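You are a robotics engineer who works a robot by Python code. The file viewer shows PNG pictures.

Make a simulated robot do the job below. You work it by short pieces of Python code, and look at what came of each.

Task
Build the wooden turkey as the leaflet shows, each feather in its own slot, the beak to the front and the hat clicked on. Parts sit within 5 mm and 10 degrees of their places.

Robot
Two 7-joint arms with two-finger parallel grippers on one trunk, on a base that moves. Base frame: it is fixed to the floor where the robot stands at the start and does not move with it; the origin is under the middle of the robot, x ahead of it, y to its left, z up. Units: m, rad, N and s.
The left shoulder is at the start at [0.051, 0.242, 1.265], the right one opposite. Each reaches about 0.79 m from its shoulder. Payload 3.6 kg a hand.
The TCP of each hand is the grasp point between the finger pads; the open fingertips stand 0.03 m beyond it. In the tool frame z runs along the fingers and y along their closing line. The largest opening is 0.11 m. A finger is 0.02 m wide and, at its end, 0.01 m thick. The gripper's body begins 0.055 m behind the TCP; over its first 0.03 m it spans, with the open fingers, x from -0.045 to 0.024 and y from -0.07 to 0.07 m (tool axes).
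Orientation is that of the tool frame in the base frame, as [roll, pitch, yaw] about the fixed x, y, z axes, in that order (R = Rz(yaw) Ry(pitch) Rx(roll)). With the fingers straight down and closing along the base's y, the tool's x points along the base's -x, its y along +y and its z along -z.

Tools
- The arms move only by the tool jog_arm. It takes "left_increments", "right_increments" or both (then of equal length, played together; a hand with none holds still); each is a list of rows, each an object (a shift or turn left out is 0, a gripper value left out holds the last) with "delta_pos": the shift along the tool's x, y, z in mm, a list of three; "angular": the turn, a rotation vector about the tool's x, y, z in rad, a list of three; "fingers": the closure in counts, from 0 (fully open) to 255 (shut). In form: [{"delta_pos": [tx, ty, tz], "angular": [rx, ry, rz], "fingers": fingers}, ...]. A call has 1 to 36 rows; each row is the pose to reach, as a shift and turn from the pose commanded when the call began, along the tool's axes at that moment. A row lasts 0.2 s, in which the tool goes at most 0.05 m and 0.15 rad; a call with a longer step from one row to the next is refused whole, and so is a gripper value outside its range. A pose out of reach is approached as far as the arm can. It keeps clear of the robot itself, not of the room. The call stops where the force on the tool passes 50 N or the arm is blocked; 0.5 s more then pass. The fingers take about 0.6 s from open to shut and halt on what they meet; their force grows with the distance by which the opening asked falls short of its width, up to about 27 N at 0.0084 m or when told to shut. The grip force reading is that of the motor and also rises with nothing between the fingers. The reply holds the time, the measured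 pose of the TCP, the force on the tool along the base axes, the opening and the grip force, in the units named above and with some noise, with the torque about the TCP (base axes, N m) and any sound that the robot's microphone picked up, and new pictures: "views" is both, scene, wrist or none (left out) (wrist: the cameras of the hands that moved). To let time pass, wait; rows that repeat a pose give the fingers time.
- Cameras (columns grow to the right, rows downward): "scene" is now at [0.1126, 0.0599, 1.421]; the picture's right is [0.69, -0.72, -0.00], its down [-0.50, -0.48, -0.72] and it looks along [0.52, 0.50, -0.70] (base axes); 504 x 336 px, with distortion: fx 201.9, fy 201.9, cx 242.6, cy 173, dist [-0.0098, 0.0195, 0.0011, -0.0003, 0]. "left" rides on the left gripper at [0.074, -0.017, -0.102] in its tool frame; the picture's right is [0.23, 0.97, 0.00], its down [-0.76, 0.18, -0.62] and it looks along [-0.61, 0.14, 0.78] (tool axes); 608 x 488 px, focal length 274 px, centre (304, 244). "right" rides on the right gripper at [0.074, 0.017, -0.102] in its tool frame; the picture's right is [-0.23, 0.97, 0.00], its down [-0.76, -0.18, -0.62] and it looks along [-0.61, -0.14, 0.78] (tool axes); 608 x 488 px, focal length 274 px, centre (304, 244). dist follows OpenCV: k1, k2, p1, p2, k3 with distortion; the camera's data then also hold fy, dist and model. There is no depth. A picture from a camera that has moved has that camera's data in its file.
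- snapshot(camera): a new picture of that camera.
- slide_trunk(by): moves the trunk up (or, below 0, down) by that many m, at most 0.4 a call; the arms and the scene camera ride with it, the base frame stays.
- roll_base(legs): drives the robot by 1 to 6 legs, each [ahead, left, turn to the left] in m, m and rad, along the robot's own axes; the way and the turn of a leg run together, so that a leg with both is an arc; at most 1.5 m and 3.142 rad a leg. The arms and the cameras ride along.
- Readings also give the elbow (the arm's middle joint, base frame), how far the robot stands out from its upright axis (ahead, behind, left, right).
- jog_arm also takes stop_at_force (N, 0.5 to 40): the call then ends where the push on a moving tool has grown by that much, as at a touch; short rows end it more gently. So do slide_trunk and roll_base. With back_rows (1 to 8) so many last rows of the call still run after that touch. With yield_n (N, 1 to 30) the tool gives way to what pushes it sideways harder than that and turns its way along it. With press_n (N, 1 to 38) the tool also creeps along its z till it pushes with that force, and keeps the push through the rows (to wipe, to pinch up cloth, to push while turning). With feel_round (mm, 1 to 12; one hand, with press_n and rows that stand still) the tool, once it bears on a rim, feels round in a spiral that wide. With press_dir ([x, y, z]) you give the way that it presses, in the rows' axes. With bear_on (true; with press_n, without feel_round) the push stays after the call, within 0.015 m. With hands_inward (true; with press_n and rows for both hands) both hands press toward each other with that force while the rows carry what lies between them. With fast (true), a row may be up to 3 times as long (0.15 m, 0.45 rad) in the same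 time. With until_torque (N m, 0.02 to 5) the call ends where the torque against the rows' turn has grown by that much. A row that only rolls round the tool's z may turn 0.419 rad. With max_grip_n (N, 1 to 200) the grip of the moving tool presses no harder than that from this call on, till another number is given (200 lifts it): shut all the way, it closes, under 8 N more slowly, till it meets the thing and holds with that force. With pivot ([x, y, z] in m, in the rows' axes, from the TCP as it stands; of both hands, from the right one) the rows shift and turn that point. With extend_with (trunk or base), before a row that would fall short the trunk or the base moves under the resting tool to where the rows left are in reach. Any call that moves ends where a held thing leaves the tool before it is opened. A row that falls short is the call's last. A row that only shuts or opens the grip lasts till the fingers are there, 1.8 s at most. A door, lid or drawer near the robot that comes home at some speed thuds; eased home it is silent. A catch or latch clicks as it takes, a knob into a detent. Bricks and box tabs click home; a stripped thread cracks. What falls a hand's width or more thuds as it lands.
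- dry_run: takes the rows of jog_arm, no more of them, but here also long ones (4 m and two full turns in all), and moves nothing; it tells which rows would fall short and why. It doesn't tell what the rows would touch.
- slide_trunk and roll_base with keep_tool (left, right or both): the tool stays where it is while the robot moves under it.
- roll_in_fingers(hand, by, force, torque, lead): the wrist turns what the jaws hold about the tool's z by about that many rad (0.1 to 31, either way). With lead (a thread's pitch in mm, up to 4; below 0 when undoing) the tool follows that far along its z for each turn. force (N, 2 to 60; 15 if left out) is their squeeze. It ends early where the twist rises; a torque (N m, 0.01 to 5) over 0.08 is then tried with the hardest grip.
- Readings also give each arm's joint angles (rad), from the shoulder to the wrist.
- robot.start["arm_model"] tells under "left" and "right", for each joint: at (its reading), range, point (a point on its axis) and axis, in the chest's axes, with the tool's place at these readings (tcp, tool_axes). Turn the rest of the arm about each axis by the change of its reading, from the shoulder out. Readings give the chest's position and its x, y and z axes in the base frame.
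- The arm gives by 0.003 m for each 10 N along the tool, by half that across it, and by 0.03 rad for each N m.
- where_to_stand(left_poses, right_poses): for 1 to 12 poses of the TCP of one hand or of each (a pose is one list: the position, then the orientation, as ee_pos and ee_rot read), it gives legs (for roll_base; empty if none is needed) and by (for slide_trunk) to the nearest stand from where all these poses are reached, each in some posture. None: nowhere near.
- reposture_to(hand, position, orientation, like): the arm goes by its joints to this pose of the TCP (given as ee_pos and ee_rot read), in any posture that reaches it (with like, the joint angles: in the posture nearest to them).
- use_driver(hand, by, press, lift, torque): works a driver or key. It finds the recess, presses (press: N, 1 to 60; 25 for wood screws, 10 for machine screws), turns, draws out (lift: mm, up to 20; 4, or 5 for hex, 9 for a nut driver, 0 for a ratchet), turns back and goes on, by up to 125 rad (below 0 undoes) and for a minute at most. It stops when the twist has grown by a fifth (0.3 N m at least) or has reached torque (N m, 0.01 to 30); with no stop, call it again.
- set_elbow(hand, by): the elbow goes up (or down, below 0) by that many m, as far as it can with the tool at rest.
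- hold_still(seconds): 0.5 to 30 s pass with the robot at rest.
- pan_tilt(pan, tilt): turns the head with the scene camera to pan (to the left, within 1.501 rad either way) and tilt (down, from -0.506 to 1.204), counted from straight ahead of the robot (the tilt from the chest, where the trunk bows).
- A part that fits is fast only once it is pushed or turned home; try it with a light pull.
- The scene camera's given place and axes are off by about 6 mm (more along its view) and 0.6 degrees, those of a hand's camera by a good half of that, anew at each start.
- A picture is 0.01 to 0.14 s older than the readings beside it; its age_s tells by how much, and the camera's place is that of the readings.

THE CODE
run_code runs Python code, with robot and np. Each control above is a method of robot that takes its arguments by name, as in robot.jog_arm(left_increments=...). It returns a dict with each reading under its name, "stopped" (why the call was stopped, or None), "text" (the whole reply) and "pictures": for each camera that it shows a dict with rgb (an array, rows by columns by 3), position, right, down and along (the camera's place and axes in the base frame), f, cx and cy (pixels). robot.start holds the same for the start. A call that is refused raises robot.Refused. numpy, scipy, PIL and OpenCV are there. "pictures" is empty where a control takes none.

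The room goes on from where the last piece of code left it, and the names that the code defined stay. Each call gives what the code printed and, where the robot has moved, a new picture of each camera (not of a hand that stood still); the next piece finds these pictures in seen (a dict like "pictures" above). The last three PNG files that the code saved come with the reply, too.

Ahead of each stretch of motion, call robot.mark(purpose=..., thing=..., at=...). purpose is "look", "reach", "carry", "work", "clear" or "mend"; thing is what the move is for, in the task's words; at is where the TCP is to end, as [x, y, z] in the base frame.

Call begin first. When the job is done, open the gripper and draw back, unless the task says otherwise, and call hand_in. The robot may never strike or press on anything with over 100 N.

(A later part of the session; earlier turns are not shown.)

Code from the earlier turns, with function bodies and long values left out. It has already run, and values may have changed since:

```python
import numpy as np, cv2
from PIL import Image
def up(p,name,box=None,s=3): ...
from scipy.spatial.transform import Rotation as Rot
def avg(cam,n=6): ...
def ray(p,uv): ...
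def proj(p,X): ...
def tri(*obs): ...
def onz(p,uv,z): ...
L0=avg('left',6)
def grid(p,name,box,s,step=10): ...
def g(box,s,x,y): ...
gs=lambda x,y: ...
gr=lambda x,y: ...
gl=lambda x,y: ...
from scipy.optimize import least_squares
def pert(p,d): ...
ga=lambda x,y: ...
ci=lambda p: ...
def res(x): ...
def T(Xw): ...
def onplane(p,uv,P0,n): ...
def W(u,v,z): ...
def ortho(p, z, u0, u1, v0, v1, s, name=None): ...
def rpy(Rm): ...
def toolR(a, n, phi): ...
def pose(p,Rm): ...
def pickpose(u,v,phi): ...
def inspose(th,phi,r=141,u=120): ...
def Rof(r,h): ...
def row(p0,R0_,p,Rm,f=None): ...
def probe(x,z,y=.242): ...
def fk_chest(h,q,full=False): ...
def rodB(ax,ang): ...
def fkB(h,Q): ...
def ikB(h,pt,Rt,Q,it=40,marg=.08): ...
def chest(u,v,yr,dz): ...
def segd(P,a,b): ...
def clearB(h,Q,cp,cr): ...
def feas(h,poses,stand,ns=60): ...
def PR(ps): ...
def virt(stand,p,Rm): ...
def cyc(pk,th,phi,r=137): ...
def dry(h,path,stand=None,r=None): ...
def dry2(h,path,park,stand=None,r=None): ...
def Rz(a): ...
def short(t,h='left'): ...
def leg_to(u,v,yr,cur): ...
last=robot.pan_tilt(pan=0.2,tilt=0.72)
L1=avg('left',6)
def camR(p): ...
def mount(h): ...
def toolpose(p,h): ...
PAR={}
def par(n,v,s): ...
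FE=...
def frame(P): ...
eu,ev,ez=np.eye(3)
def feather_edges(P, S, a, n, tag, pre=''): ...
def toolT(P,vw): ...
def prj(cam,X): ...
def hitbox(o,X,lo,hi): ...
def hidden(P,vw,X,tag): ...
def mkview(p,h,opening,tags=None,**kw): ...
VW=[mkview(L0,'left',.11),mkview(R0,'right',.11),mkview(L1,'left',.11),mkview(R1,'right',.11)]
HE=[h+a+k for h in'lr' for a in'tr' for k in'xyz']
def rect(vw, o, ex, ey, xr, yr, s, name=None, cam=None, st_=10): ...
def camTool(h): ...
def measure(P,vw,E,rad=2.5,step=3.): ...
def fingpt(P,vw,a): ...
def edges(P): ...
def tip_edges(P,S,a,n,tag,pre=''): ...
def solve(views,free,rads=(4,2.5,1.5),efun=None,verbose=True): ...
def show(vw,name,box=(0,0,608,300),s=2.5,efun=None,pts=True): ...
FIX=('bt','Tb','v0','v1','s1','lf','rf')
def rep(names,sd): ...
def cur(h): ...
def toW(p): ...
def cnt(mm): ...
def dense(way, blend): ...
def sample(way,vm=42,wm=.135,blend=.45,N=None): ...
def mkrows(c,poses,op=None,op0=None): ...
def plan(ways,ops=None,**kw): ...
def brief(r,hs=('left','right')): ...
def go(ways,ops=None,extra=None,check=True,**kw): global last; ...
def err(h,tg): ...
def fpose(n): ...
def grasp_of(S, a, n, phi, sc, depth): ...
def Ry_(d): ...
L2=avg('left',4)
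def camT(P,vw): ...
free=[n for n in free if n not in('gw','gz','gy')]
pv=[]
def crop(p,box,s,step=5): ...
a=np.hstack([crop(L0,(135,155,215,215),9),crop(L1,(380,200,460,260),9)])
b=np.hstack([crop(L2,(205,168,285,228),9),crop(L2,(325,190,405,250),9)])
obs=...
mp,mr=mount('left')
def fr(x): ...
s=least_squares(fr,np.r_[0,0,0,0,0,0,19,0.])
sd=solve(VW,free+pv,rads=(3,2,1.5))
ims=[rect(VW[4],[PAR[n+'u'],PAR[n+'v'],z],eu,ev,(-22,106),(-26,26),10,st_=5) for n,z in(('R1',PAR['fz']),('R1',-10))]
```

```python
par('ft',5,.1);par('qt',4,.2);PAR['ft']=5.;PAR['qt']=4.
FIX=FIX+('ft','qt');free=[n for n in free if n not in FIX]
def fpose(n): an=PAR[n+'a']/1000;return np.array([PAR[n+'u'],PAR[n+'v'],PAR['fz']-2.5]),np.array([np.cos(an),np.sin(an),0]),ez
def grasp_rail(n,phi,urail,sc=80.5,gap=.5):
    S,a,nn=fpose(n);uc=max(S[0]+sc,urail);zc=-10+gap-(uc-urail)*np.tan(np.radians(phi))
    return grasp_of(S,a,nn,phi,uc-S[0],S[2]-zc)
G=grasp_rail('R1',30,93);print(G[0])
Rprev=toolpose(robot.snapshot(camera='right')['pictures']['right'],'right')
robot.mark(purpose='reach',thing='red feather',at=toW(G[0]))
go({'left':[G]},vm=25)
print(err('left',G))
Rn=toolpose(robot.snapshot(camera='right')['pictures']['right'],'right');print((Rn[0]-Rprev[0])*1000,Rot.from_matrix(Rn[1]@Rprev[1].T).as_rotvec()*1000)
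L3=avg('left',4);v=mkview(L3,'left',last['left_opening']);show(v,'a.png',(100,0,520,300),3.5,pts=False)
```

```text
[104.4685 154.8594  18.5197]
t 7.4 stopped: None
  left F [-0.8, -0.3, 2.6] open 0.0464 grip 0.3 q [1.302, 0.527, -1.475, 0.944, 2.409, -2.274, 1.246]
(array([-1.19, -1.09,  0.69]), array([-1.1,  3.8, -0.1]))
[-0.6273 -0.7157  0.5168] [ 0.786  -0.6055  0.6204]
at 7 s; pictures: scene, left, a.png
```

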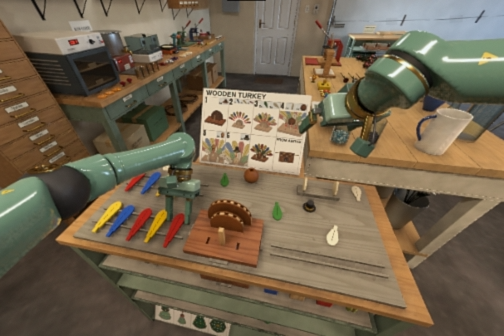

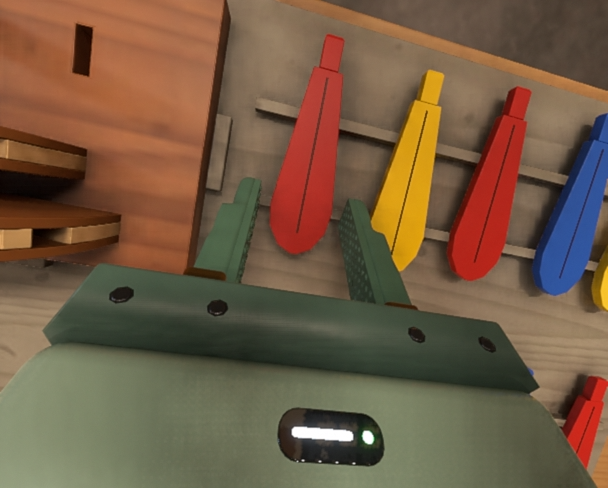

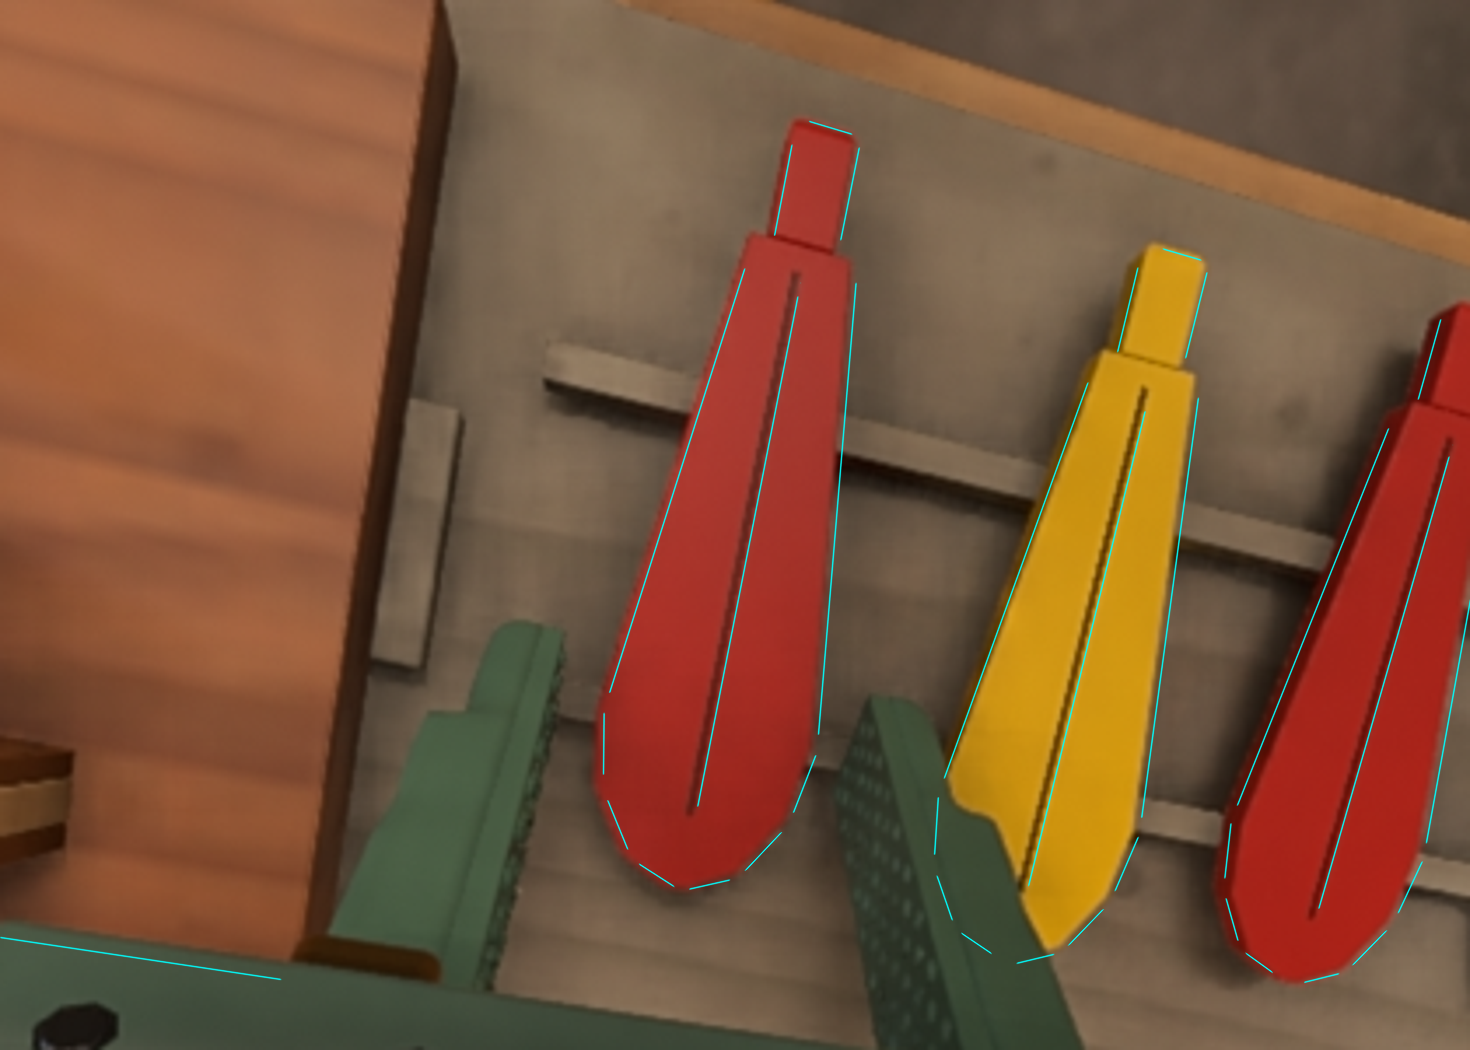

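```python
def camTool(h,P=None):
    k=h[0];mp,mr=mount(h);P=P or PAR
    return mp*1000+[P[k+'tx'],P[k+'ty'],P[k+'tz']],cv2.Rodrigues(np.array([P[k+'rx'],P[k+'ry'],P[k+'rz']])/1000)[0]@mr,P[k+'f']
def toolT(P,vw):
    pt,Rt=vw['tool'];pt=pt*1000;o,F=frame(P);i=vw.get('id')
    if i and i+'0' in P:
        d=np.array([P[i+str(j)] for j in range(6)]);pt=pt+d[:3];Rt=cv2.Rodrigues(d[3:]/1000)[0]@Rt
    return F.T@(pt-o),F.T@Rt
def camT(P,vw):
    tp,tr=toolT(P,vw);cp,cr,f=camTool(vw['h'],P);return tp+tr@cp,tr@cr,f
nview=[5]
def newview(h,p=None,**kw):
    v=mkview(p or avg(h,3),h,last[h+'_opening'],**kw);v['id']='V%d_'%nview[0];nview[0]+=1
    for j in range(6): par(v['id']+str(j),0,.55 if j<3 else .8)
    return v
def vp(v): return [v['id']+str(j) for j in range(6)]
v=newview('left',L3);solve([v],vp(v),rads=(4,2));VW.append(v)
def bundle(views=None,extra=(),rads=(2,1.5)):
    views=views or VW;return solve(views,free+list(extra)+sum([vp(v) for v in views],[]),rads=rads)
par('lf',274,1.);
sd=bundle();rep(HE+['ox','oy','oz','yaw','A','B','fz','Rb','cb','db','ub','wb','tb','R1u','R1v','qw','ql','sm','Lb','wm'],sd)
print(np.array([[PAR[n] for n in vp(v)] for v in VW]).round(2))
tp,tr=toolT(PAR,VW[-1]);print(tp-G[0],Rot.from_matrix(tr@G[1].T).as_rotvec()*1000,'corner',tp+tr@[-10,0,30])
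show(VW[-1],'a.png',(0,0,450,290),3.4,pts=True)
```

```text
n, med|r|: [(303, 0.28)]
n, med|r|: [(437, 0.12), (38, 0.09), (368, 0.11), (387, 0.11), (373, 0.11), (304, 0.21)]
ltx 3.06±0.38, lty -0.46±0.39, ltz -1.79±0.39, lrx -5.27±0.86, lry -4.16±1.00, lrz -1.42±1.40, rtx 3.59±0.82, rty -1.80±0.80, rtz -6.42±0.76, rrx -0.10±1.27, rry -2.43±1.36, rrz -0.71±1.60, ox 329.10±0.56, oy 379.48±0.51, oz 908.32±0.59, yaw 401.97±1.67, A 139.77±0.28, B 199.60±0.35, fz -4.50±0.19, Rb 65.70±0.42, cb 18.00±0.52, db 17.80±0.14, ub 117.71±0.22, wb 12.15±0.10, tb 6.41±0.05, R1u 17.58±0.34, R1v 154.76±0.24, qw 10.18±0.07, ql 16.86±0.29, sm 70.63±0.61, Lb 98.99±0.35, wm 35.71±0.19
[[-0.39  0.01 -0.25  1.88  0.61 -2.12]
 [ 0.62 -0.19  0.09 -0.32 -0.89 -0.51]
 [ 0.4  -0.01 -0.64 -1.44 -0.88 -0.02]
 [-0.72 -0.16  0.09  0.01  0.88  0.56]
 [ 0.29 -0.15  0.27  0.28  0.18 -0.48]
 [-0.24  0.59  0.53  0.61 -0.24  1.51]]
[-1.5813  0.0534  0.9795] [-0.663   3.3284  1.3374] corner [ 96.4444 154.885  -11.4603]
at 7 s; pictures: a.png
```

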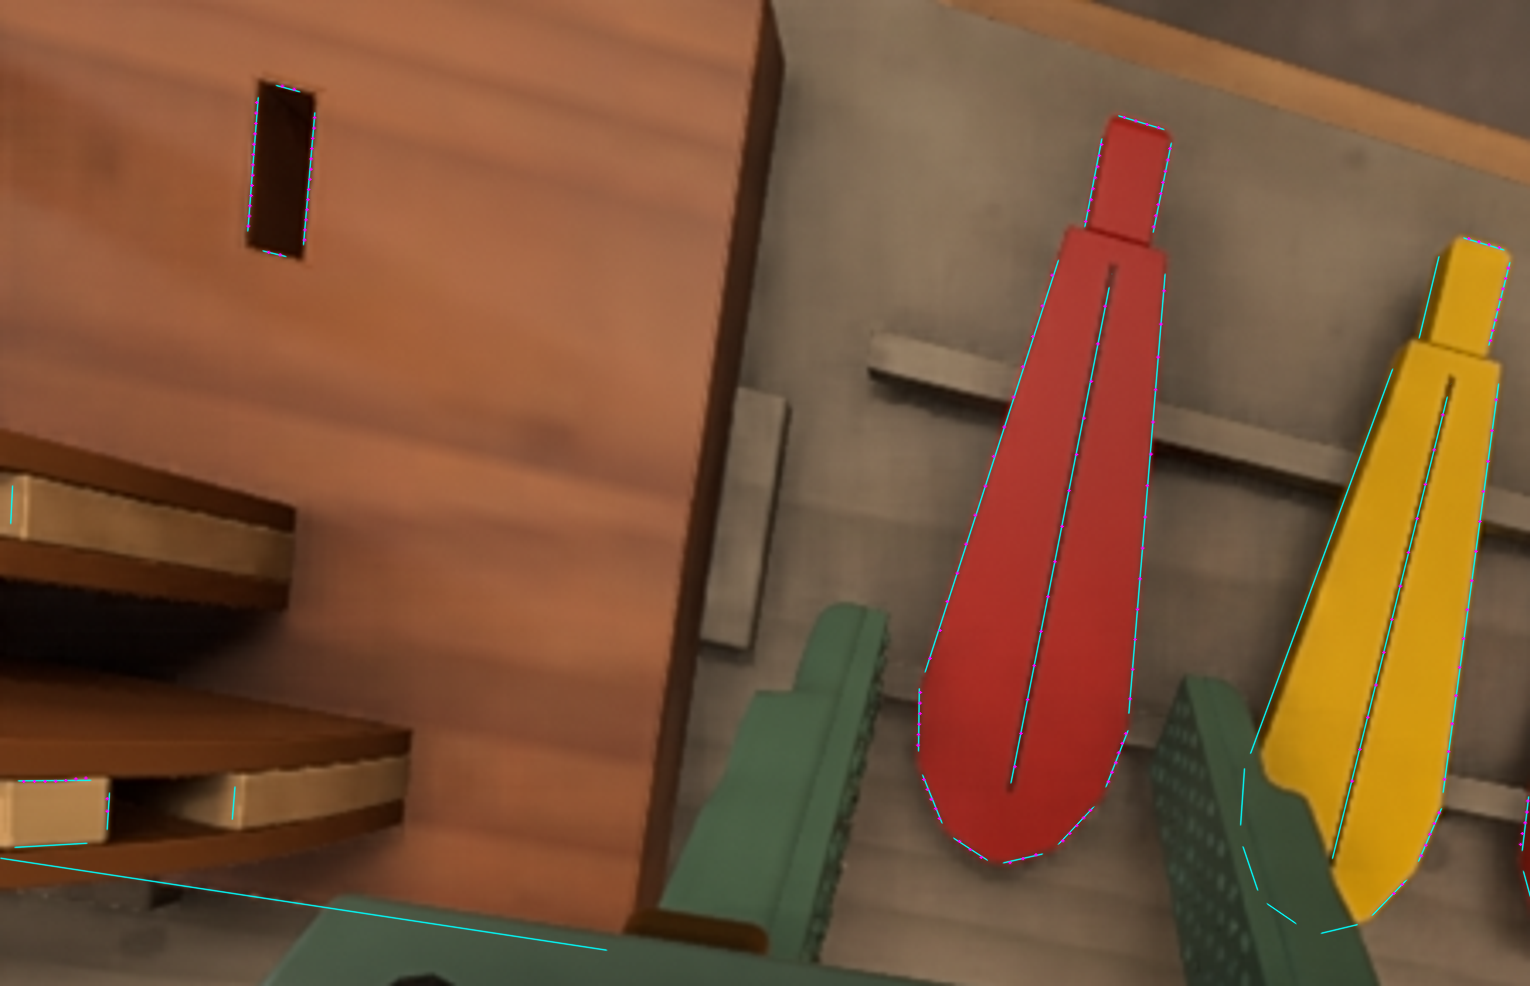

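```python
ims=[]
for vi,n in((5,'R2'),(5,'B1'),(4,'B1'),(4,'Y2')):
    S,a,nn=fpose(n);d=np.array([71,-9.5,0.]);d/=np.linalg.norm(d)
    ims.append(rect(VW[vi],[S[0],S[1]-7.9,PAR['fz']],d,ez,(-5,70),(-9,4),16,st_=5))
Image.fromarray(np.vstack(ims)).save('a.png')
robot.mark(purpose='reach',thing='red feather',at=toW(G[0]))
last=robot.jog_arm(left_increments=[{'fingers':255}]);brief(last,['left'])
L4=avg('left',4);up(L4,'b.png',(200,10,420,290),4)
```

```text
t 8.4 stopped: None
  left F [1.5, 0.3, 3.0] open 0.0332 grip 27.1 q [1.302, 0.532, -1.473, 0.951, 2.409, -2.272, 1.244]
at 8 s; pictures: scene, left, a.png, b.png
```

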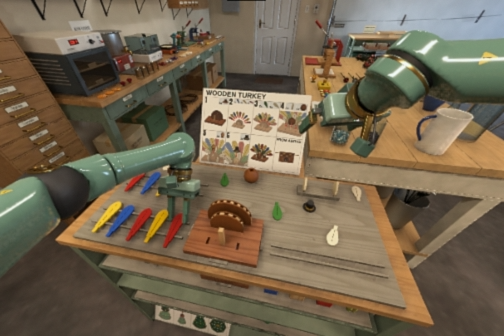

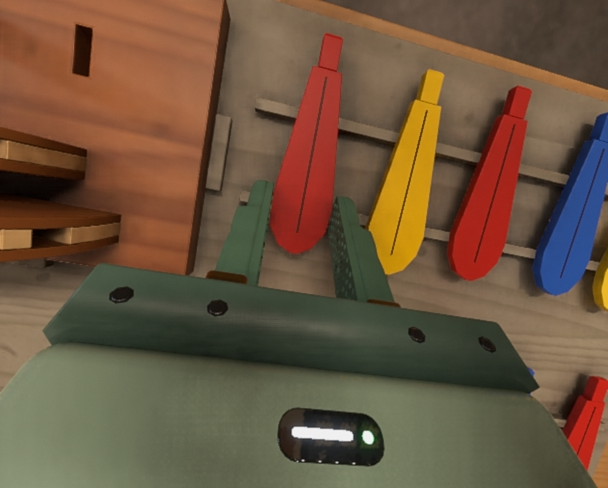

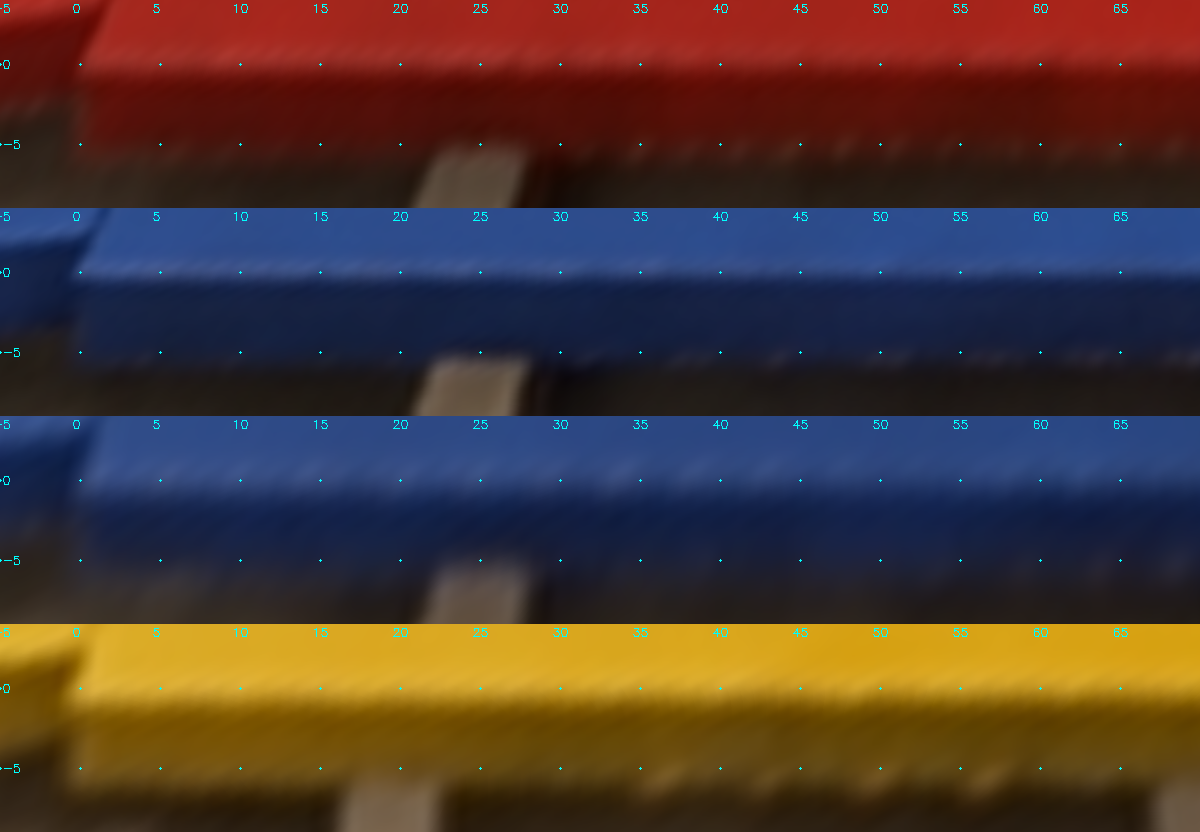

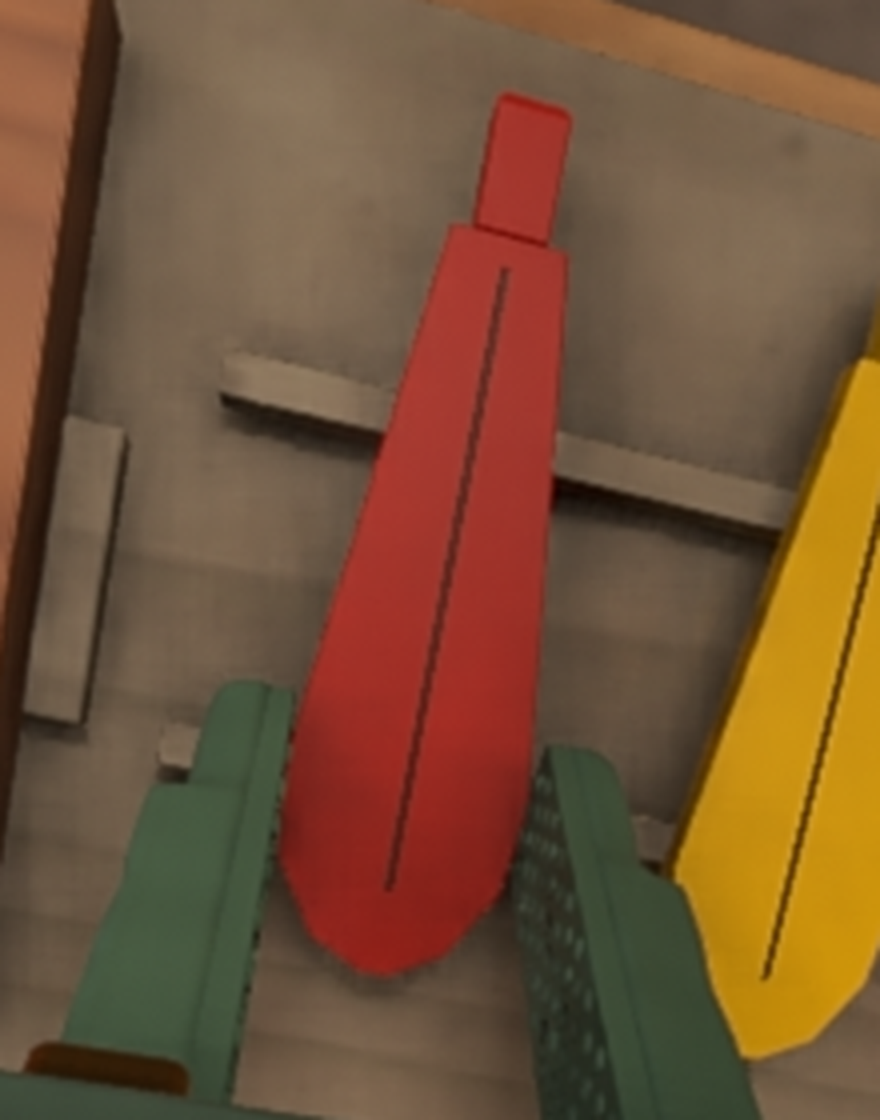

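```python
par('qt',4.6,.1);PAR['qt']=4.6
GONE=set();PLACED=[]   # PLACED: (arc, theta deg, kind)
def heldpose(P,H):
    # shoulder point and axes [a,w,n] in the tool frame
    d=np.array([P['h%d'%j] for j in range(6)]);S,Fm,sg=H['S'],H['F'],H['sg']
    F2=Fm@cv2.Rodrigues(d[3:]/1000)[0];return S+Fm[:,0]*sg+Fm@d[:3]-F2[:,0]*sg,F2
def held_edges(vw,H):
    def ef(P):
        tp,tr=toolT(P,vw);S,Fm=heldpose(P,H);S=tp+tr@S;Fm=tr@Fm
        return feather_edges(P,S,Fm[:,0],Fm[:,2],'Held',H['pre'])+tip_edges(P,S,Fm[:,0],Fm[:,2],'Held',H['pre'])
    return ef
def mkheld(tool,S,a,n,pre='',sg=72):
    tp,tr=tool;H=dict(S=tr.T@(S-tp),F=tr.T@np.stack([a,np.cross(n,a),n],1),sg=sg,pre=pre)
    for j,s_ in enumerate((1.,1.,.3,10,10,30)): par('h%d'%j,0,s_)
    return H
HP=['h%d'%j for j in range(6)]
def fitheld(vw,H,rads=(4,2,1.5)):
    v2=dict(vw,tags=None,skip=(),occ=[]);sd=solve([v2],HP,rads=rads,efun=held_edges(vw,H));vw['Mh']=v2['M']
    print('in hand (a,w,n mm; roll,pitch,yaw mrad):',np.round([PAR[k] for k in HP],2),'+-',np.round([sd[k] for k in HP],2))
def heldT(tool,H):
    S,Fm=heldpose(PAR,H);return tool[0]+tool[1]@S,tool[1]@Fm
def adir(th): t=np.radians(th);return np.array([0,np.sin(t),np.cos(t)])
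def slotF(th): a=adir(th);return np.stack([a,np.cross(-eu,a),-eu],1)
def occs(tool=None,H=None):
    o=[]
    if H is not None:
        S,Fm=heldT(tool,H);L=PAR[H['pre']+'Lb'];o+=[('Held',S,Fm,[-19,-7,-3.5],[1,7,3.5]),('Held',S,Fm,[-2,-13,-3.5],[L*.3,13,3.5]),('Held',S,Fm,[L*.3,-19.5,-3.5],[L+2,19.5,3.5])]
    for k,th,pre in PLACED:
        S=np.array([PAR['u'+k],0,PAR['c'+k]])+adir(th)*PAR['R'+k];L=PAR[pre+'Lb']
        o+=[('Pl',S,slotF(th),[-1.5,-10.5,-4],[15,10.5,4]),('Pl',S,slotF(th),[15,-16,-5],[L*.4,16,5]),('Pl',S,slotF(th),[L*.4,-26,-8],[L+3,26,8])]
    return o
def look(h,H=None,rads=(4,2,1.5),keep=True,**kw):
    v=newview(h,skip=set(GONE),**kw);v['occ']=occs(toolT(PAR,v),H)
    if H is not None: fitheld(v,H);v['occ']=occs(toolT(PAR,v),H)
    sd=solve([v],vp(v),rads=rads);print('view offset',np.round([PAR[k] for k in vp(v)],2),'+-',np.round([sd[k] for k in vp(v)],2))
    if keep: VW.append(v)
    NOW[h]=toolT(PAR,v);return v
NOW={}
GONE.add('R1')
H=mkheld(toolT(PAR,VW[5]),*fpose('R1'))
v=look('left',H,p=L4)
S,Fm=heldT(NOW['left'],H);print(S,Fm[:,0],'quill end',S-Fm[:,0]*17)
def place_pose(H,k,th,out,dth=0,du=0,dt=0):
    S,Fm=heldpose(PAR,H);F0=slotF(th);Ft=slotF(th+dth)
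    St=np.array([PAR['u'+k]+du,0,PAR['c'+k]])+F0[:,0]*(PAR['R'+k]+out)+np.array([0,F0[2,0],-F0[1,0]])*dt
    Rm=Ft@Fm.T;return St-Rm@S,Rm
# clearance check
def boxd(X,lo,hi):
    q=np.maximum(np.array(lo)-X,X-np.array(hi));return np.linalg.norm(np.maximum(q,0),axis=1)+np.minimum(q.max(1),0)
OBS={'hat':([200,-268,-16],[250,-218,20]),'holder':([275,-345,-16],[325,-200,55]),'ball':([293,-60,-16],[352,0,40]),'head':([298,338,-16],[345,386,55]),'leaflet':([385,-240,-16],[480,170,300]),'bench2':([380,-900,-300],[1500,-230,70])}
def sdist(X):
    D={'mat':boxd(X,[-40,-500,-100],[400,480,-16]),'base':boxd(X,[0,-100,-16],[140,100,0]),'post':boxd(X,[34,-6,0],[46,6,65]),
       'railsR':boxd(X,[35,-430,-16],[72,-128,-10]),'railsL':np.minimum(boxd(X,[36,118,-16],[93,420,-10]),boxd(X,[203,118,-16],[260,420,-10]))}
    for k in'bf':
        q=np.stack([np.abs(X[:,0]-PAR['u'+k])-6.5,np.hypot(X[:,1],np.maximum(X[:,2]-PAR['c'+k],0))-PAR['R'+k]],1);D['arc'+k]=np.linalg.norm(np.maximum(q,0),axis=1)+np.minimum(q.max(1),0)
    for n in FE:
        if n not in GONE: D[n]=boxd(X,[PAR[n+'u']-17,PAR[n+'v']-17.5,-10],[PAR[n+'u']+99,PAR[n+'v']+17.5,-4.7])
    for k,th,pre in PLACED:
        Y=(X-np.array([PAR['u'+k],0,PAR['c'+k]])-adir(th)*PAR['R'+k])@slotF(th);L,sm,wm=PAR[pre+'Lb'],PAR[pre+'sm'],PAR[pre+'wm']/2
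        hw=np.interp(Y[:,0],[0,sm,sm+(L-sm)*.5,sm+(L-sm)*.87,L],[8,wm,wm*.87,wm*.5,0])
        q=np.stack([np.maximum(-Y[:,0],Y[:,0]-L),np.abs(Y[:,1])-hw,np.abs(Y[:,2])-2.5],1);D['%s%+d'%(k,th)]=np.linalg.norm(np.maximum(q,0),axis=1)+np.minimum(q.max(1),0)
    for n,(lo,hi) in OBS.items(): D[n]=boxd(X,lo,hi)
    return D
def boxpts(lo,hi,st_): return np.stack(np.meshgrid(*[np.linspace(a,b,max(2,int((b-a)/st_)+2)) for a,b in zip(lo,hi)]),-1).reshape(-1,3)
def handpts(h,op,H=None):
    g_=op/2;Pn={'finger':np.vstack([boxpts([-10,g_,0],[10,g_+10,30],3.5),boxpts([-10,g_,-55],[10,g_+15,0],8)]),'body':boxpts([-45,-70,-100],[24,70,-55],12)}
    Pn['finger']=np.vstack([Pn['finger'],Pn['finger']*[1,-1,1]]);cp,cr,_=camTool(h)
    Pn['cam']=boxpts([-24,-24,-42],[24,24,2],12)@cr.T+cp
    Pn['wrist']=np.array([[52*np.cos(t),52*np.sin(t),z] for t in np.arange(0,6.28,.4) for z in range(-240,-99,20)])
    if H is not None:
        S,Fm=heldpose(PAR,H);pre=H['pre'];L,sm,wm=PAR[pre+'Lb'],PAR[pre+'sm'],PAR[pre+'wm']/2
        ss=np.r_[np.arange(-17,0,4),np.arange(0,L,4),L];hw=np.where(ss<0,5,np.interp(ss,[0,sm,sm+(L-sm)*.5,sm+(L-sm)*.87,L],[8,wm,wm*.87,wm*.5,0]))
        Pn['held']=np.vstack([np.stack([ss,sg*hw,0*ss+t],1) for sg in(1,-1) for t in(2.5,-2.5)])@Fm.T+S
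    return Pn
def clear(h,poses,op,H=None,lim=25):
    Pn=handpts(h,op,H);best={}
    for i,(p,Rm) in enumerate(poses):
        for k,X in Pn.items():
            for n,d in sdist(X@Rm.T+p).items():
                m=d.min()
                if m<best.get((k,n),(lim,))[0]: best[k,n]=(m,i)
    print('clear:',', '.join('%s-%s %.1f@%d'%(k,n,m,i) for (k,n),(m,i) in sorted(best.items(),key=lambda x:x[1])),'/',len(poses))
def slerpR(A,B,t): return A@Rot.from_rotvec(Rot.from_matrix(A.T@B).as_rotvec()*t).as_matrix()
T1=place_pose(H,'b',-72,55)
c=NOW['left'];way=[(c[0]+ez*50,c[1]),(np.array([95,120,190.]),slerpR(c[1],T1[1],.35)),(np.array([100,-70,190.]),slerpR(c[1],T1[1],.75)),T1]
ps=sample([c]+way,vm=20,wm=.06);clear('left',ps[3:],33,H);clear('left',[place_pose(H,'b',-72,0)],40)
way2=way+[place_pose(H,'b',-72,0)]
print(robot.dry_run(left_increments=mkrows(c,sample([c]+way2)))['text'],len(sample([c]+way)))
```

```text
n, med|r|: [(72, 0.14)]
in hand (a,w,n mm; roll,pitch,yaw mrad): [-0.06 -0.09  0.23 -3.87 -3.36  8.93] +- [0.09 0.05 0.24 8.14 4.48 0.99]
n, med|r|: [(229, 0.25)]
view offset [-0.24  0.23 -1.42  1.47 -0.36 -0.1 ] +- [0.04 0.03 0.04 0.28 0.49 0.27]
[ 17.4939 154.298   -6.9136] [1.     0.0068 0.0019] quill end [  0.4943 154.182   -6.9453]
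clear: held-arcb 13.0@28 / 33
clear: body-railsR 10.4@0, body-mat 16.0@0 / 1
every row is in reach 17
at 8 s; pictures: scene
```

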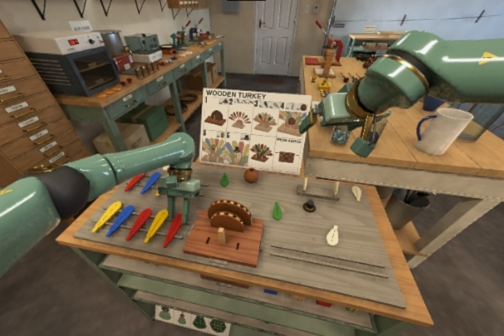

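```python
def vis(h,pose,H=None,op=33):
    cp,cr,f=camTool(h);cam=(pose[0]+pose[1]@cp,pose[1]@cr,f);s=''
    for k,n in(('b',4),('f',2)):
        for i in range(n,-n-1,-1):
            a=adir(i*PAR['d'+k]);X=np.array([PAR['u'+k],0,PAR['c'+k]])+a*PAR['R'+k];q=prj(cam,X);d=cam[0]-X;dd=np.linalg.norm(d)
            s+=(' %d'%np.degrees(np.arcsin(d@a/dd)) if (X-cam[0])@cam[1][:,2]>10 and 3<q[0]<604 and 3<q[1]<255 else ' .')
        s+=' |'
    return s+' d=%.0f'%np.linalg.norm(cam[0]-[118,0,70])
T1=place_pose(H,'b',-72,24)
way=[(c[0]+ez*50,c[1]),(np.array([105,110,185.]),slerpR(c[1],T1[1],.3)),(np.array([95,-60,185.]),slerpR(c[1],T1[1],.62)),place_pose(H,'b',-66,60),T1]
ps=sample([c]+way)
for p in ps: print(p[0].round(),vis('left',p))
clear('left',sample([c]+way,vm=15,wm=.05)[4:-6],33,H)
```

```text
[103. 155.  39.]  47 70 . . . . . . . | 67 . . . . | d=172
[103. 151.  79.]  40 62 78 . . . . . . | 58 83 . . . | d=192
[104. 141. 105.]  33 53 72 69 . . . . . | 50 84 54 . . | d=201
[104. 131. 131.]  27 47 66 71 55 . . . . | 44 78 60 . . | d=213
[104. 119. 154.]  22 41 60 70 59 40 21 . . | 39 71 65 31 0 | d=223
[104. 100. 170.]  17 35 53 66 61 45 26 8 -8 | 33 65 68 37 5 | d=228
[103.  75. 181.]  11 28 46 60 62 49 31 13 -3 | 26 57 70 42 11 | d=229
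[101.  44. 185.]  3 20 37 52 59 52 36 19 2 | 18 49 68 48 17 | d=226
[ 99.   9. 185.]  -4 12 28 44 54 53 41 25 9 | 10 39 63 53 24 | d=225
[ 97. -25. 182.]  -11 4 19 35 47 52 45 31 15 | 2 30 55 56 31 | d=225
[ 96. -56. 176.]  -17 -3 11 26 40 48 46 35 21 | -5 21 47 57 37 | d=226
[ 94. -85. 167.]  -24 -10 4 18 32 42 45 38 26 | . 13 39 54 42 | d=227
[  94. -111.  154.]  . . -3 10 24 36 42 40 31 | . . . 50 45 | d=227
[  93. -136.  139.]  . . . . 16 28 37 40 34 | . . . . . | d=229
[  92. -161.  123.]  . . . . . . 32 39 37 | . . . . . | d=233
[  92. -185.  108.]  . . . . . . . . . | . . . . . | d=240
[  91. -176.   84.]  . . . . . . . . . | . . . . . | d=230
[  91. -167.   72.]  . . . . . . 15 25 31 | . . . . . | d=223
clear: held-arcb 17.9@32 / 35
at 8 s; pictures: none, as the robot has not moved
```

```python
def reading(h,r=None):
    r=r or last;o,F=frame(PAR);return F.T@(np.array(r[h+'_ee_pos'])*1000-o),F.T@Rof(r,h)
def diff(a,b): return np.r_[a[0]-b[0],Rot.from_matrix(a[1]@b[1].T).as_rotvec()*1000].round(2)
def go(ways,ops=None,extra=None,check=True,pre=None,post=None,**kw):
    global last
    cs={h:NOW[h] for h in ways};N=max(len(sample([cs[h]]+ways[h],**kw)) for h in ways)
    k={h+'_increments':(pre or [])+mkrows(cs[h],sample([cs[h]]+ways[h],N=N,**kw),*((ops or {}).get(h) or (None,))) for h in ways}
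    if post:
        for r_ in k.values(): r_+=[dict(r_[-1],**p) for p in post]
    if check:
        t=robot.dry_run(**k)['text']
        if 'every row' not in t: print('NOT RUN:',t);raise RuntimeError('reach')
    last=robot.jog_arm(**k,**(extra or {}));brief(last,list(ways))
    for h in ways:
        NOW[h]=ways[h][-1] if not last['stopped'] else reading(h);print('  reading-target',diff(reading(h),ways[h][-1]))
    return last
NOW['right']=cur('right')
mid=ps[10]
robot.mark(purpose='carry',thing='red feather to the outer right back slot',at=toW(place_pose(H,'b',-72,0)[0]))
go({'left':way[:2]+[mid]})
v=look('left',H);print('seen-target',diff(NOW['left'],mid))
show(v,'a.png',(150,0,560,260),3.7)
```

```text
t 11.3 stopped: None
  left F [-0.7, 0.1, 0.6] open 0.0332 grip 27.3 q [1.792, 0.084, -1.885, 1.676, 2.107, -2.414, 2.032]
  reading-target [-0.98 -0.64 -2.4  -0.41  3.71  2.84]
n, med|r|: [(71, 0.14)]
in hand (a,w,n mm; roll,pitch,yaw mrad): [-0.33 -0.07 -0.17  2.96 -4.72  8.8 ] +- [0.1  0.05 0.25 8.26 4.52 1.02]
n, med|r|: [(251, 0.15)]
view offset [-1.11 -0.17 -0.12  1.62  0.86  0.17] +- [0.11 0.07 0.13 0.29 0.65 0.43]
seen-target [-0.08 -1.42 -3.21  1.42  3.3   0.94]
at 11 s; pictures: scene, left, a.png
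```

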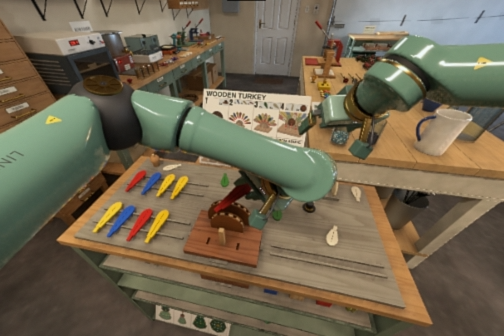

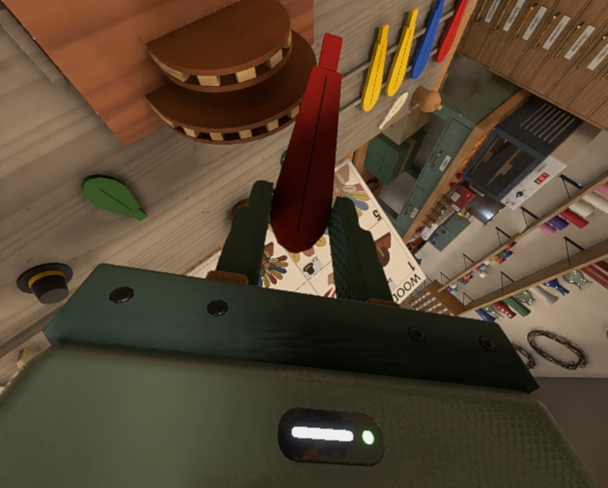

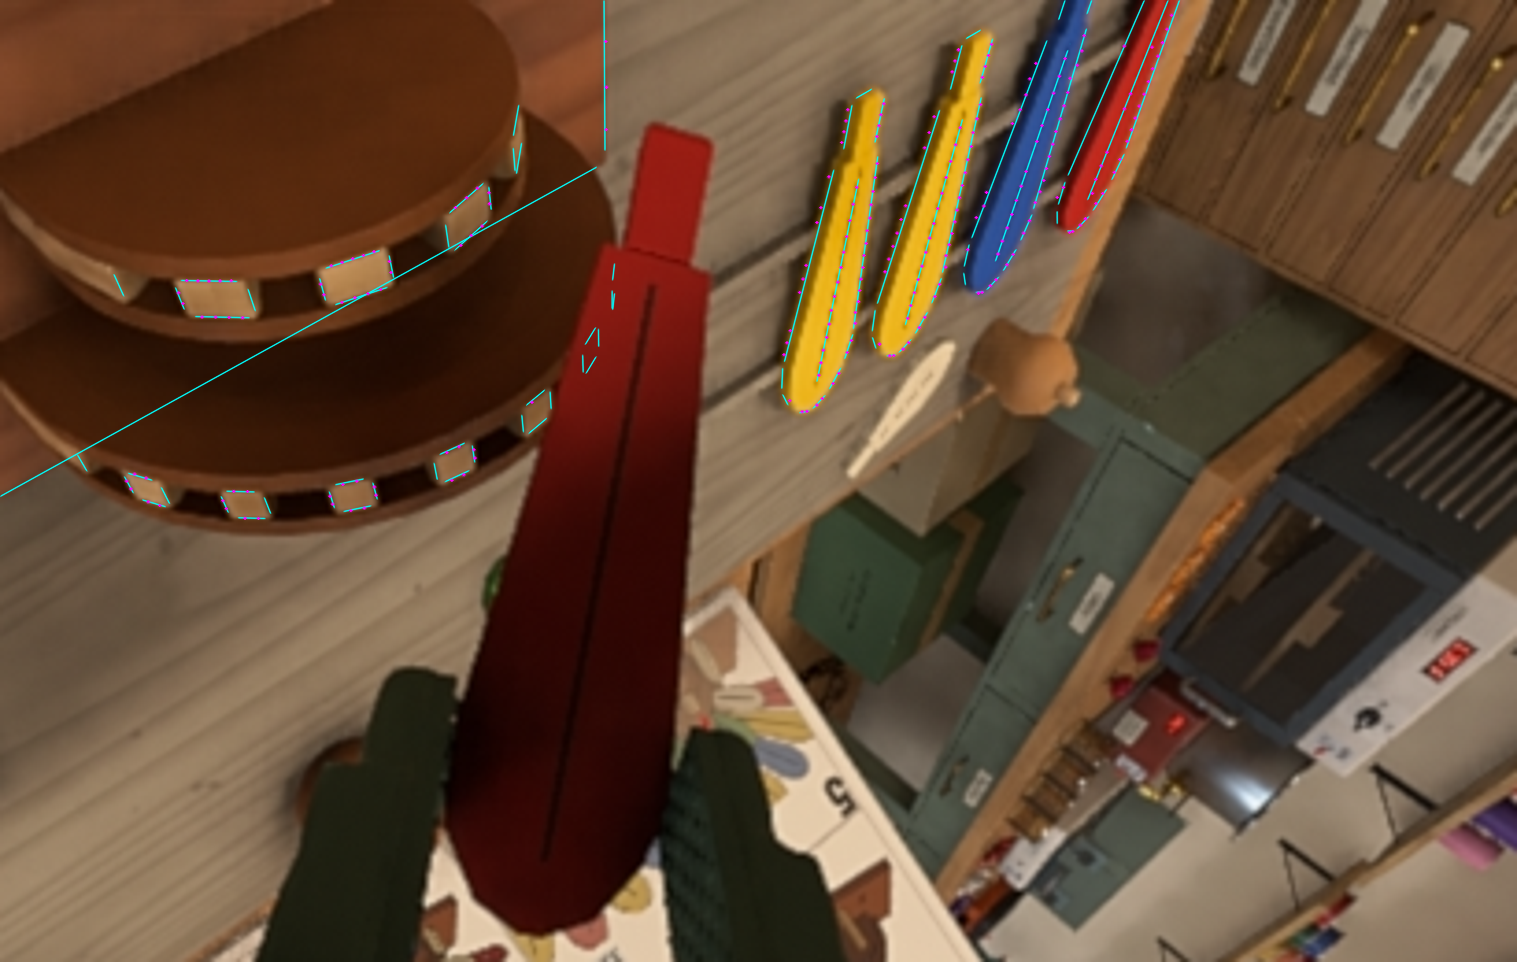

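```python
par('Pb',65.7,2);par('Pf',47,2);par('Tb',13,2)
_edges1=edges
def edges(P):
    E=_edges1(P)
    for k in'bf':
        C=np.array([P['u'+k],0,P['c'+k]]);R_=P['P'+k]
        for th in np.arange(-84,85,8.):
            for sg in(1,-1): E.append((C+sg*eu*P['Tb']/2+adir(th-2.5)*R_,C+sg*eu*P['Tb']/2+adir(th+2.5)*R_,'sil',adir(th),sg*eu,k+'rim'))
    return E
FIX=tuple(n for n in FIX if n!='Tb');free+=['Pb','Pf','Tb']
solve(VW,['Pb','Pf','Tb'],rads=(3,))
sd=bundle();rep(HE+['ox','oy','oz','yaw','A','B','fz','Rb','cb','db','ub','wb','tb','Pb','Tb','Rf','cf','df','uf','Pf','qw','ql','sm','Lb','wm'],sd)
print(np.array([[PAR[n] for n in vp(v)] for v in VW]).round(2))
show(VW[-1],'a.png',(135,10,330,155),7.5,pts=True);show(VW[4],'b.png',(0,110,190,240),7.5)
```

```text
n, med|r|: [(540, 0.16), (65, 0.18), (388, 0.11), (484, 0.13), (446, 0.13), (337, 0.21), (252, 0.25), (344, 0.26)]
n, med|r|: [(504, 0.15), (63, 0.09), (387, 0.11), (453, 0.11), (447, 0.13), (340, 0.19), (255, 0.19), (323, 0.13)]
ltx 3.05±0.36, lty -0.49±0.35, ltz -1.79±0.35, lrx -5.20±0.60, lry -2.52±0.76, lrz -0.81±0.98, rtx 3.16±0.72, rty -1.38±0.73, rtz -6.43±0.71, rrx 0.12±1.21, rry -0.79±1.24, rrz -0.54±1.29, ox 328.87±0.46, oy 379.37±0.41, oz 909.31±0.46, yaw 401.60±1.20, A 139.34±0.26, B 199.06±0.31, fz -4.87±0.18, Rb 65.17±0.15, cb 18.17±0.20, db 17.92±0.05, ub 117.60±0.20, wb 12.03±0.09, tb 6.40±0.04, Pb 65.27±0.13, Tb 14.47±0.04, Rf 47.03±0.15, cf 18.64±0.19, df 30.06±0.11, uf 89.67±0.16, Pf 47.49±0.12, qw 10.38±0.06, ql 16.85±0.29, sm 70.30±0.56, Lb 98.69±0.34, wm 35.75±0.17
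[[-0.08  0.4  -0.03  0.77 -0.47 -1.79]
 [ 0.58 -0.04  0.09 -0.09 -0.72 -0.49]
 [ 0.95  0.11 -0.61 -2.04 -1.82 -0.  ]
 [-0.61 -0.26  0.1  -0.18  0.69  0.52]
 [ 0.38 -0.34  0.42 -0.61  0.68 -0.14]
 [-0.21  0.25  0.89  0.2   1.02  1.52]
 [-0.25 -0.11 -1.04  1.18 -0.56  0.09]
 [-0.99  0.02  0.18  1.09  0.65 -0.21]]
at 11 s; pictures: a.png, b.png
```

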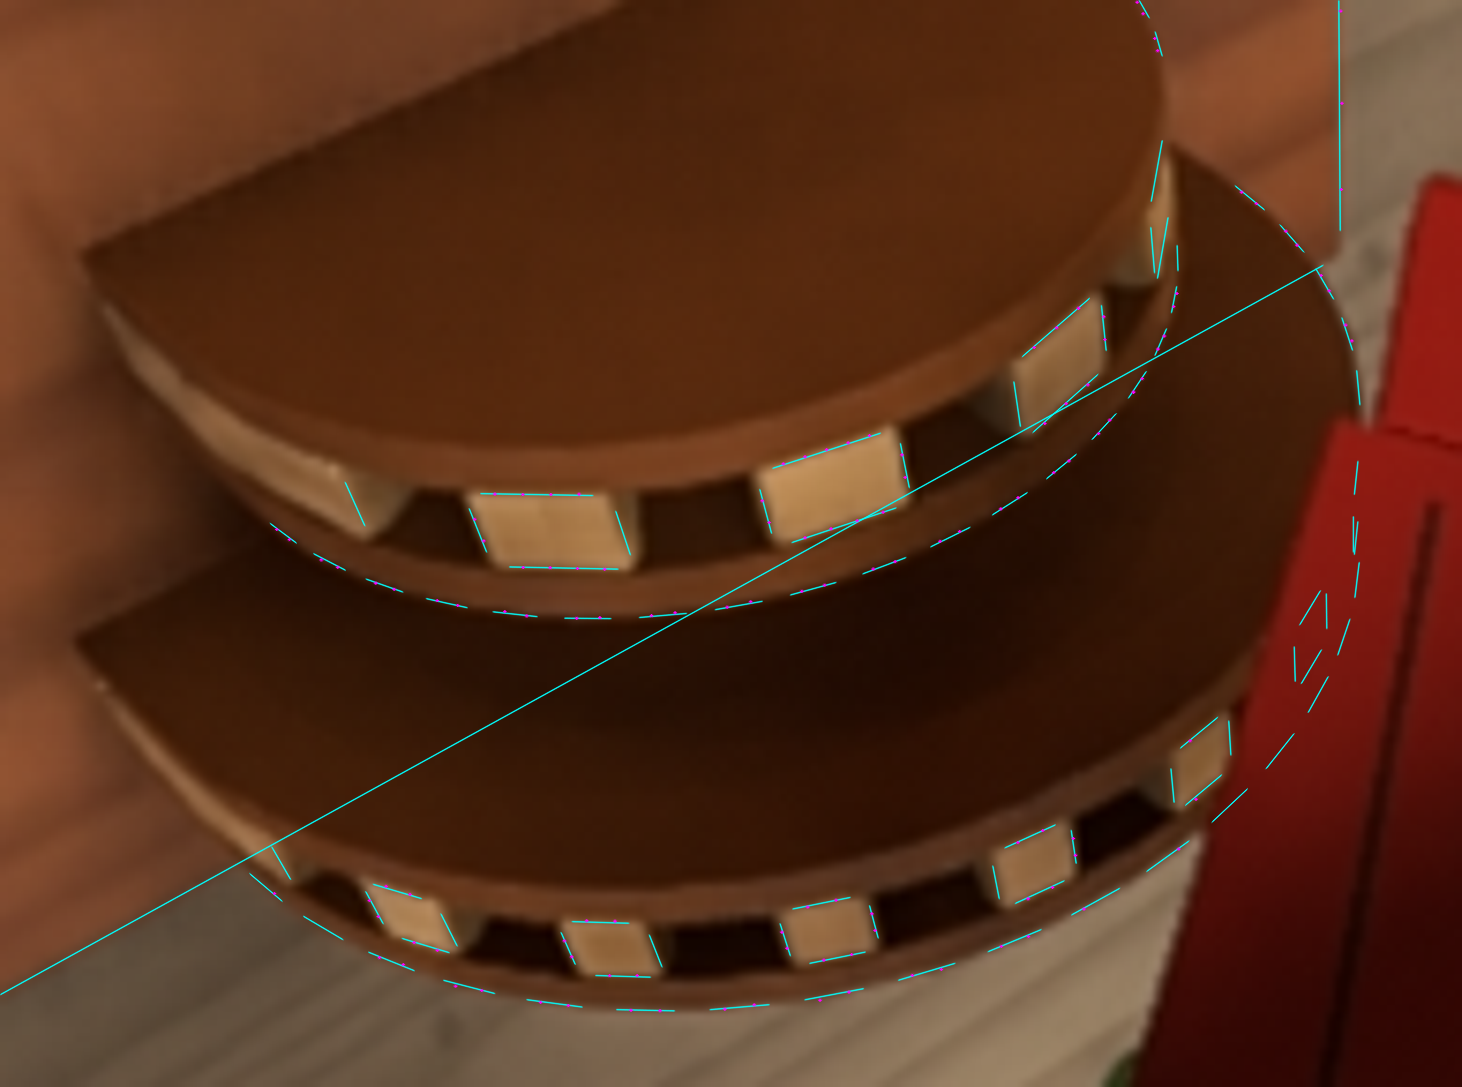

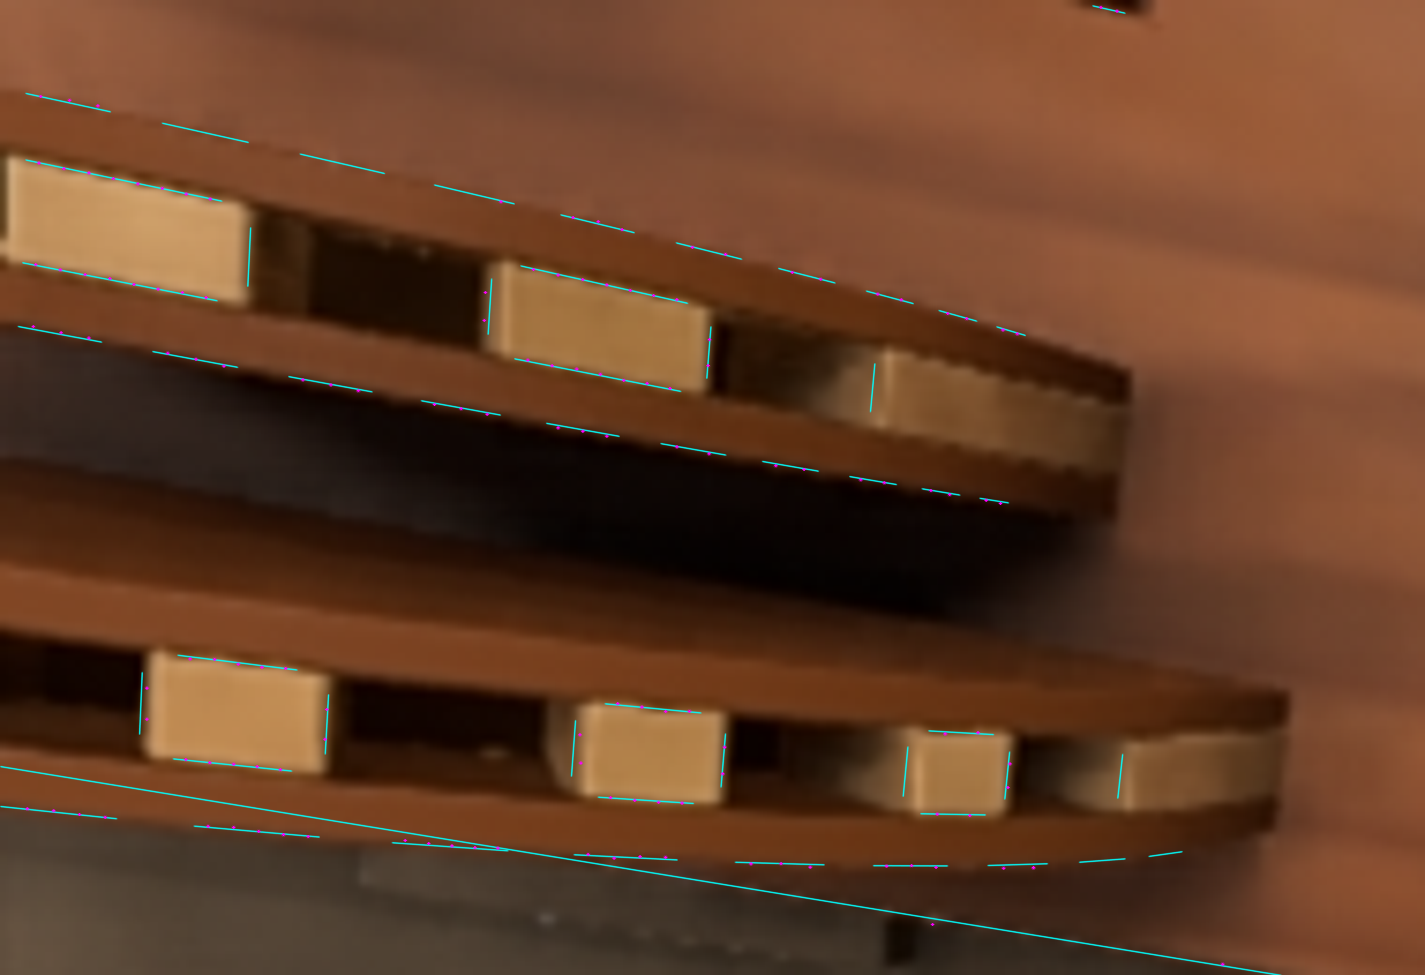

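```python
par('db',18,.03);par('df',30,.05)
NOW['left']=toolT(PAR,VW[-1]);fitheld(VW[-1],H)
T1=place_pose(H,'b',-72,24)
way=[place_pose(H,'b',-62,62),T1];way[0][0][0]-=8
clear('left',sample([NOW['left']]+way,vm=15,wm=.05),33,H)
go({'left':way})
def status(h,H,k,th):
    S,Fm=heldT(NOW[h],H);F0=slotF(th);C=np.array([PAR['u'+k],0,PAR['c'+k]])+F0[:,0]*PAR['R'+k]
    q=(S-Fm[:,0]*PAR[H['pre']+'ql']-C)@F0;s_=(S-C)@F0
    print('quill end (out,w,n):',q.round(2),'shoulder:',s_.round(2),'axis tilt mrad',((Fm[:,0]@F0)[1:]*1000).round(1),'roll',round(Fm[:,1]@F0[:,2]*1000,1));return q
status('left',H,'b',-72)
v=look('left',H);print('seen-target',diff(NOW['left'],T1));status('left',H,'b',-72)
show(v,'a.png',(230,0,470,110),6.3);up(v['p'],'b.png',(270,0,420,70),10)
```

```text
n, med|r|: [(71, 0.21)]
in hand (a,w,n mm; roll,pitch,yaw mrad): [-0.27 -0.16 -0.2  -3.31  2.91 10.09] +- [0.09 0.06 0.24 8.98 4.55 1.08]
clear: held-arcb 7.2@17, body-railsR 17.7@17, held-arcf 23.3@5, body-mat 23.4@17 / 18
t 13.3 stopped: None
  left F [-0.3, 0.8, 0.1] open 0.0332 grip 26.3 q [1.401, -0.354, -2.224, 1.286, 1.611, -2.712, 2.21]
  reading-target [-2.35  0.43  2.14 -1.63 -3.38  1.13]
quill end (out,w,n): [7.15 0.   0.  ] shoulder: [24. -0.  0.] axis tilt mrad [-0. -0.] roll -0.0
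n, med|r|: [(68, 0.21)]
in hand (a,w,n mm; roll,pitch,yaw mrad): [-0.12 -0.21 -0.18  5.73  2.52  9.85] +- [0.11 0.06 0.25 8.4  4.7  1.12]
n, med|r|: [(34, 0.17)]
view offset [-1.47 -0.32 -0.08  0.26  0.59  0.24] +- [0.28 0.34 0.13 0.77 0.76 0.79]
seen-target [-0.01  1.3   1.31 -0.8  -2.22  2.19]
quill end (out,w,n): [6.43 1.61 0.13] shoulder: [23.28  1.62  0.11] axis tilt mrad [ 0.6 -1. ] roll 11.8
at 13 s; pictures: scene, left, a.png, b.png
```

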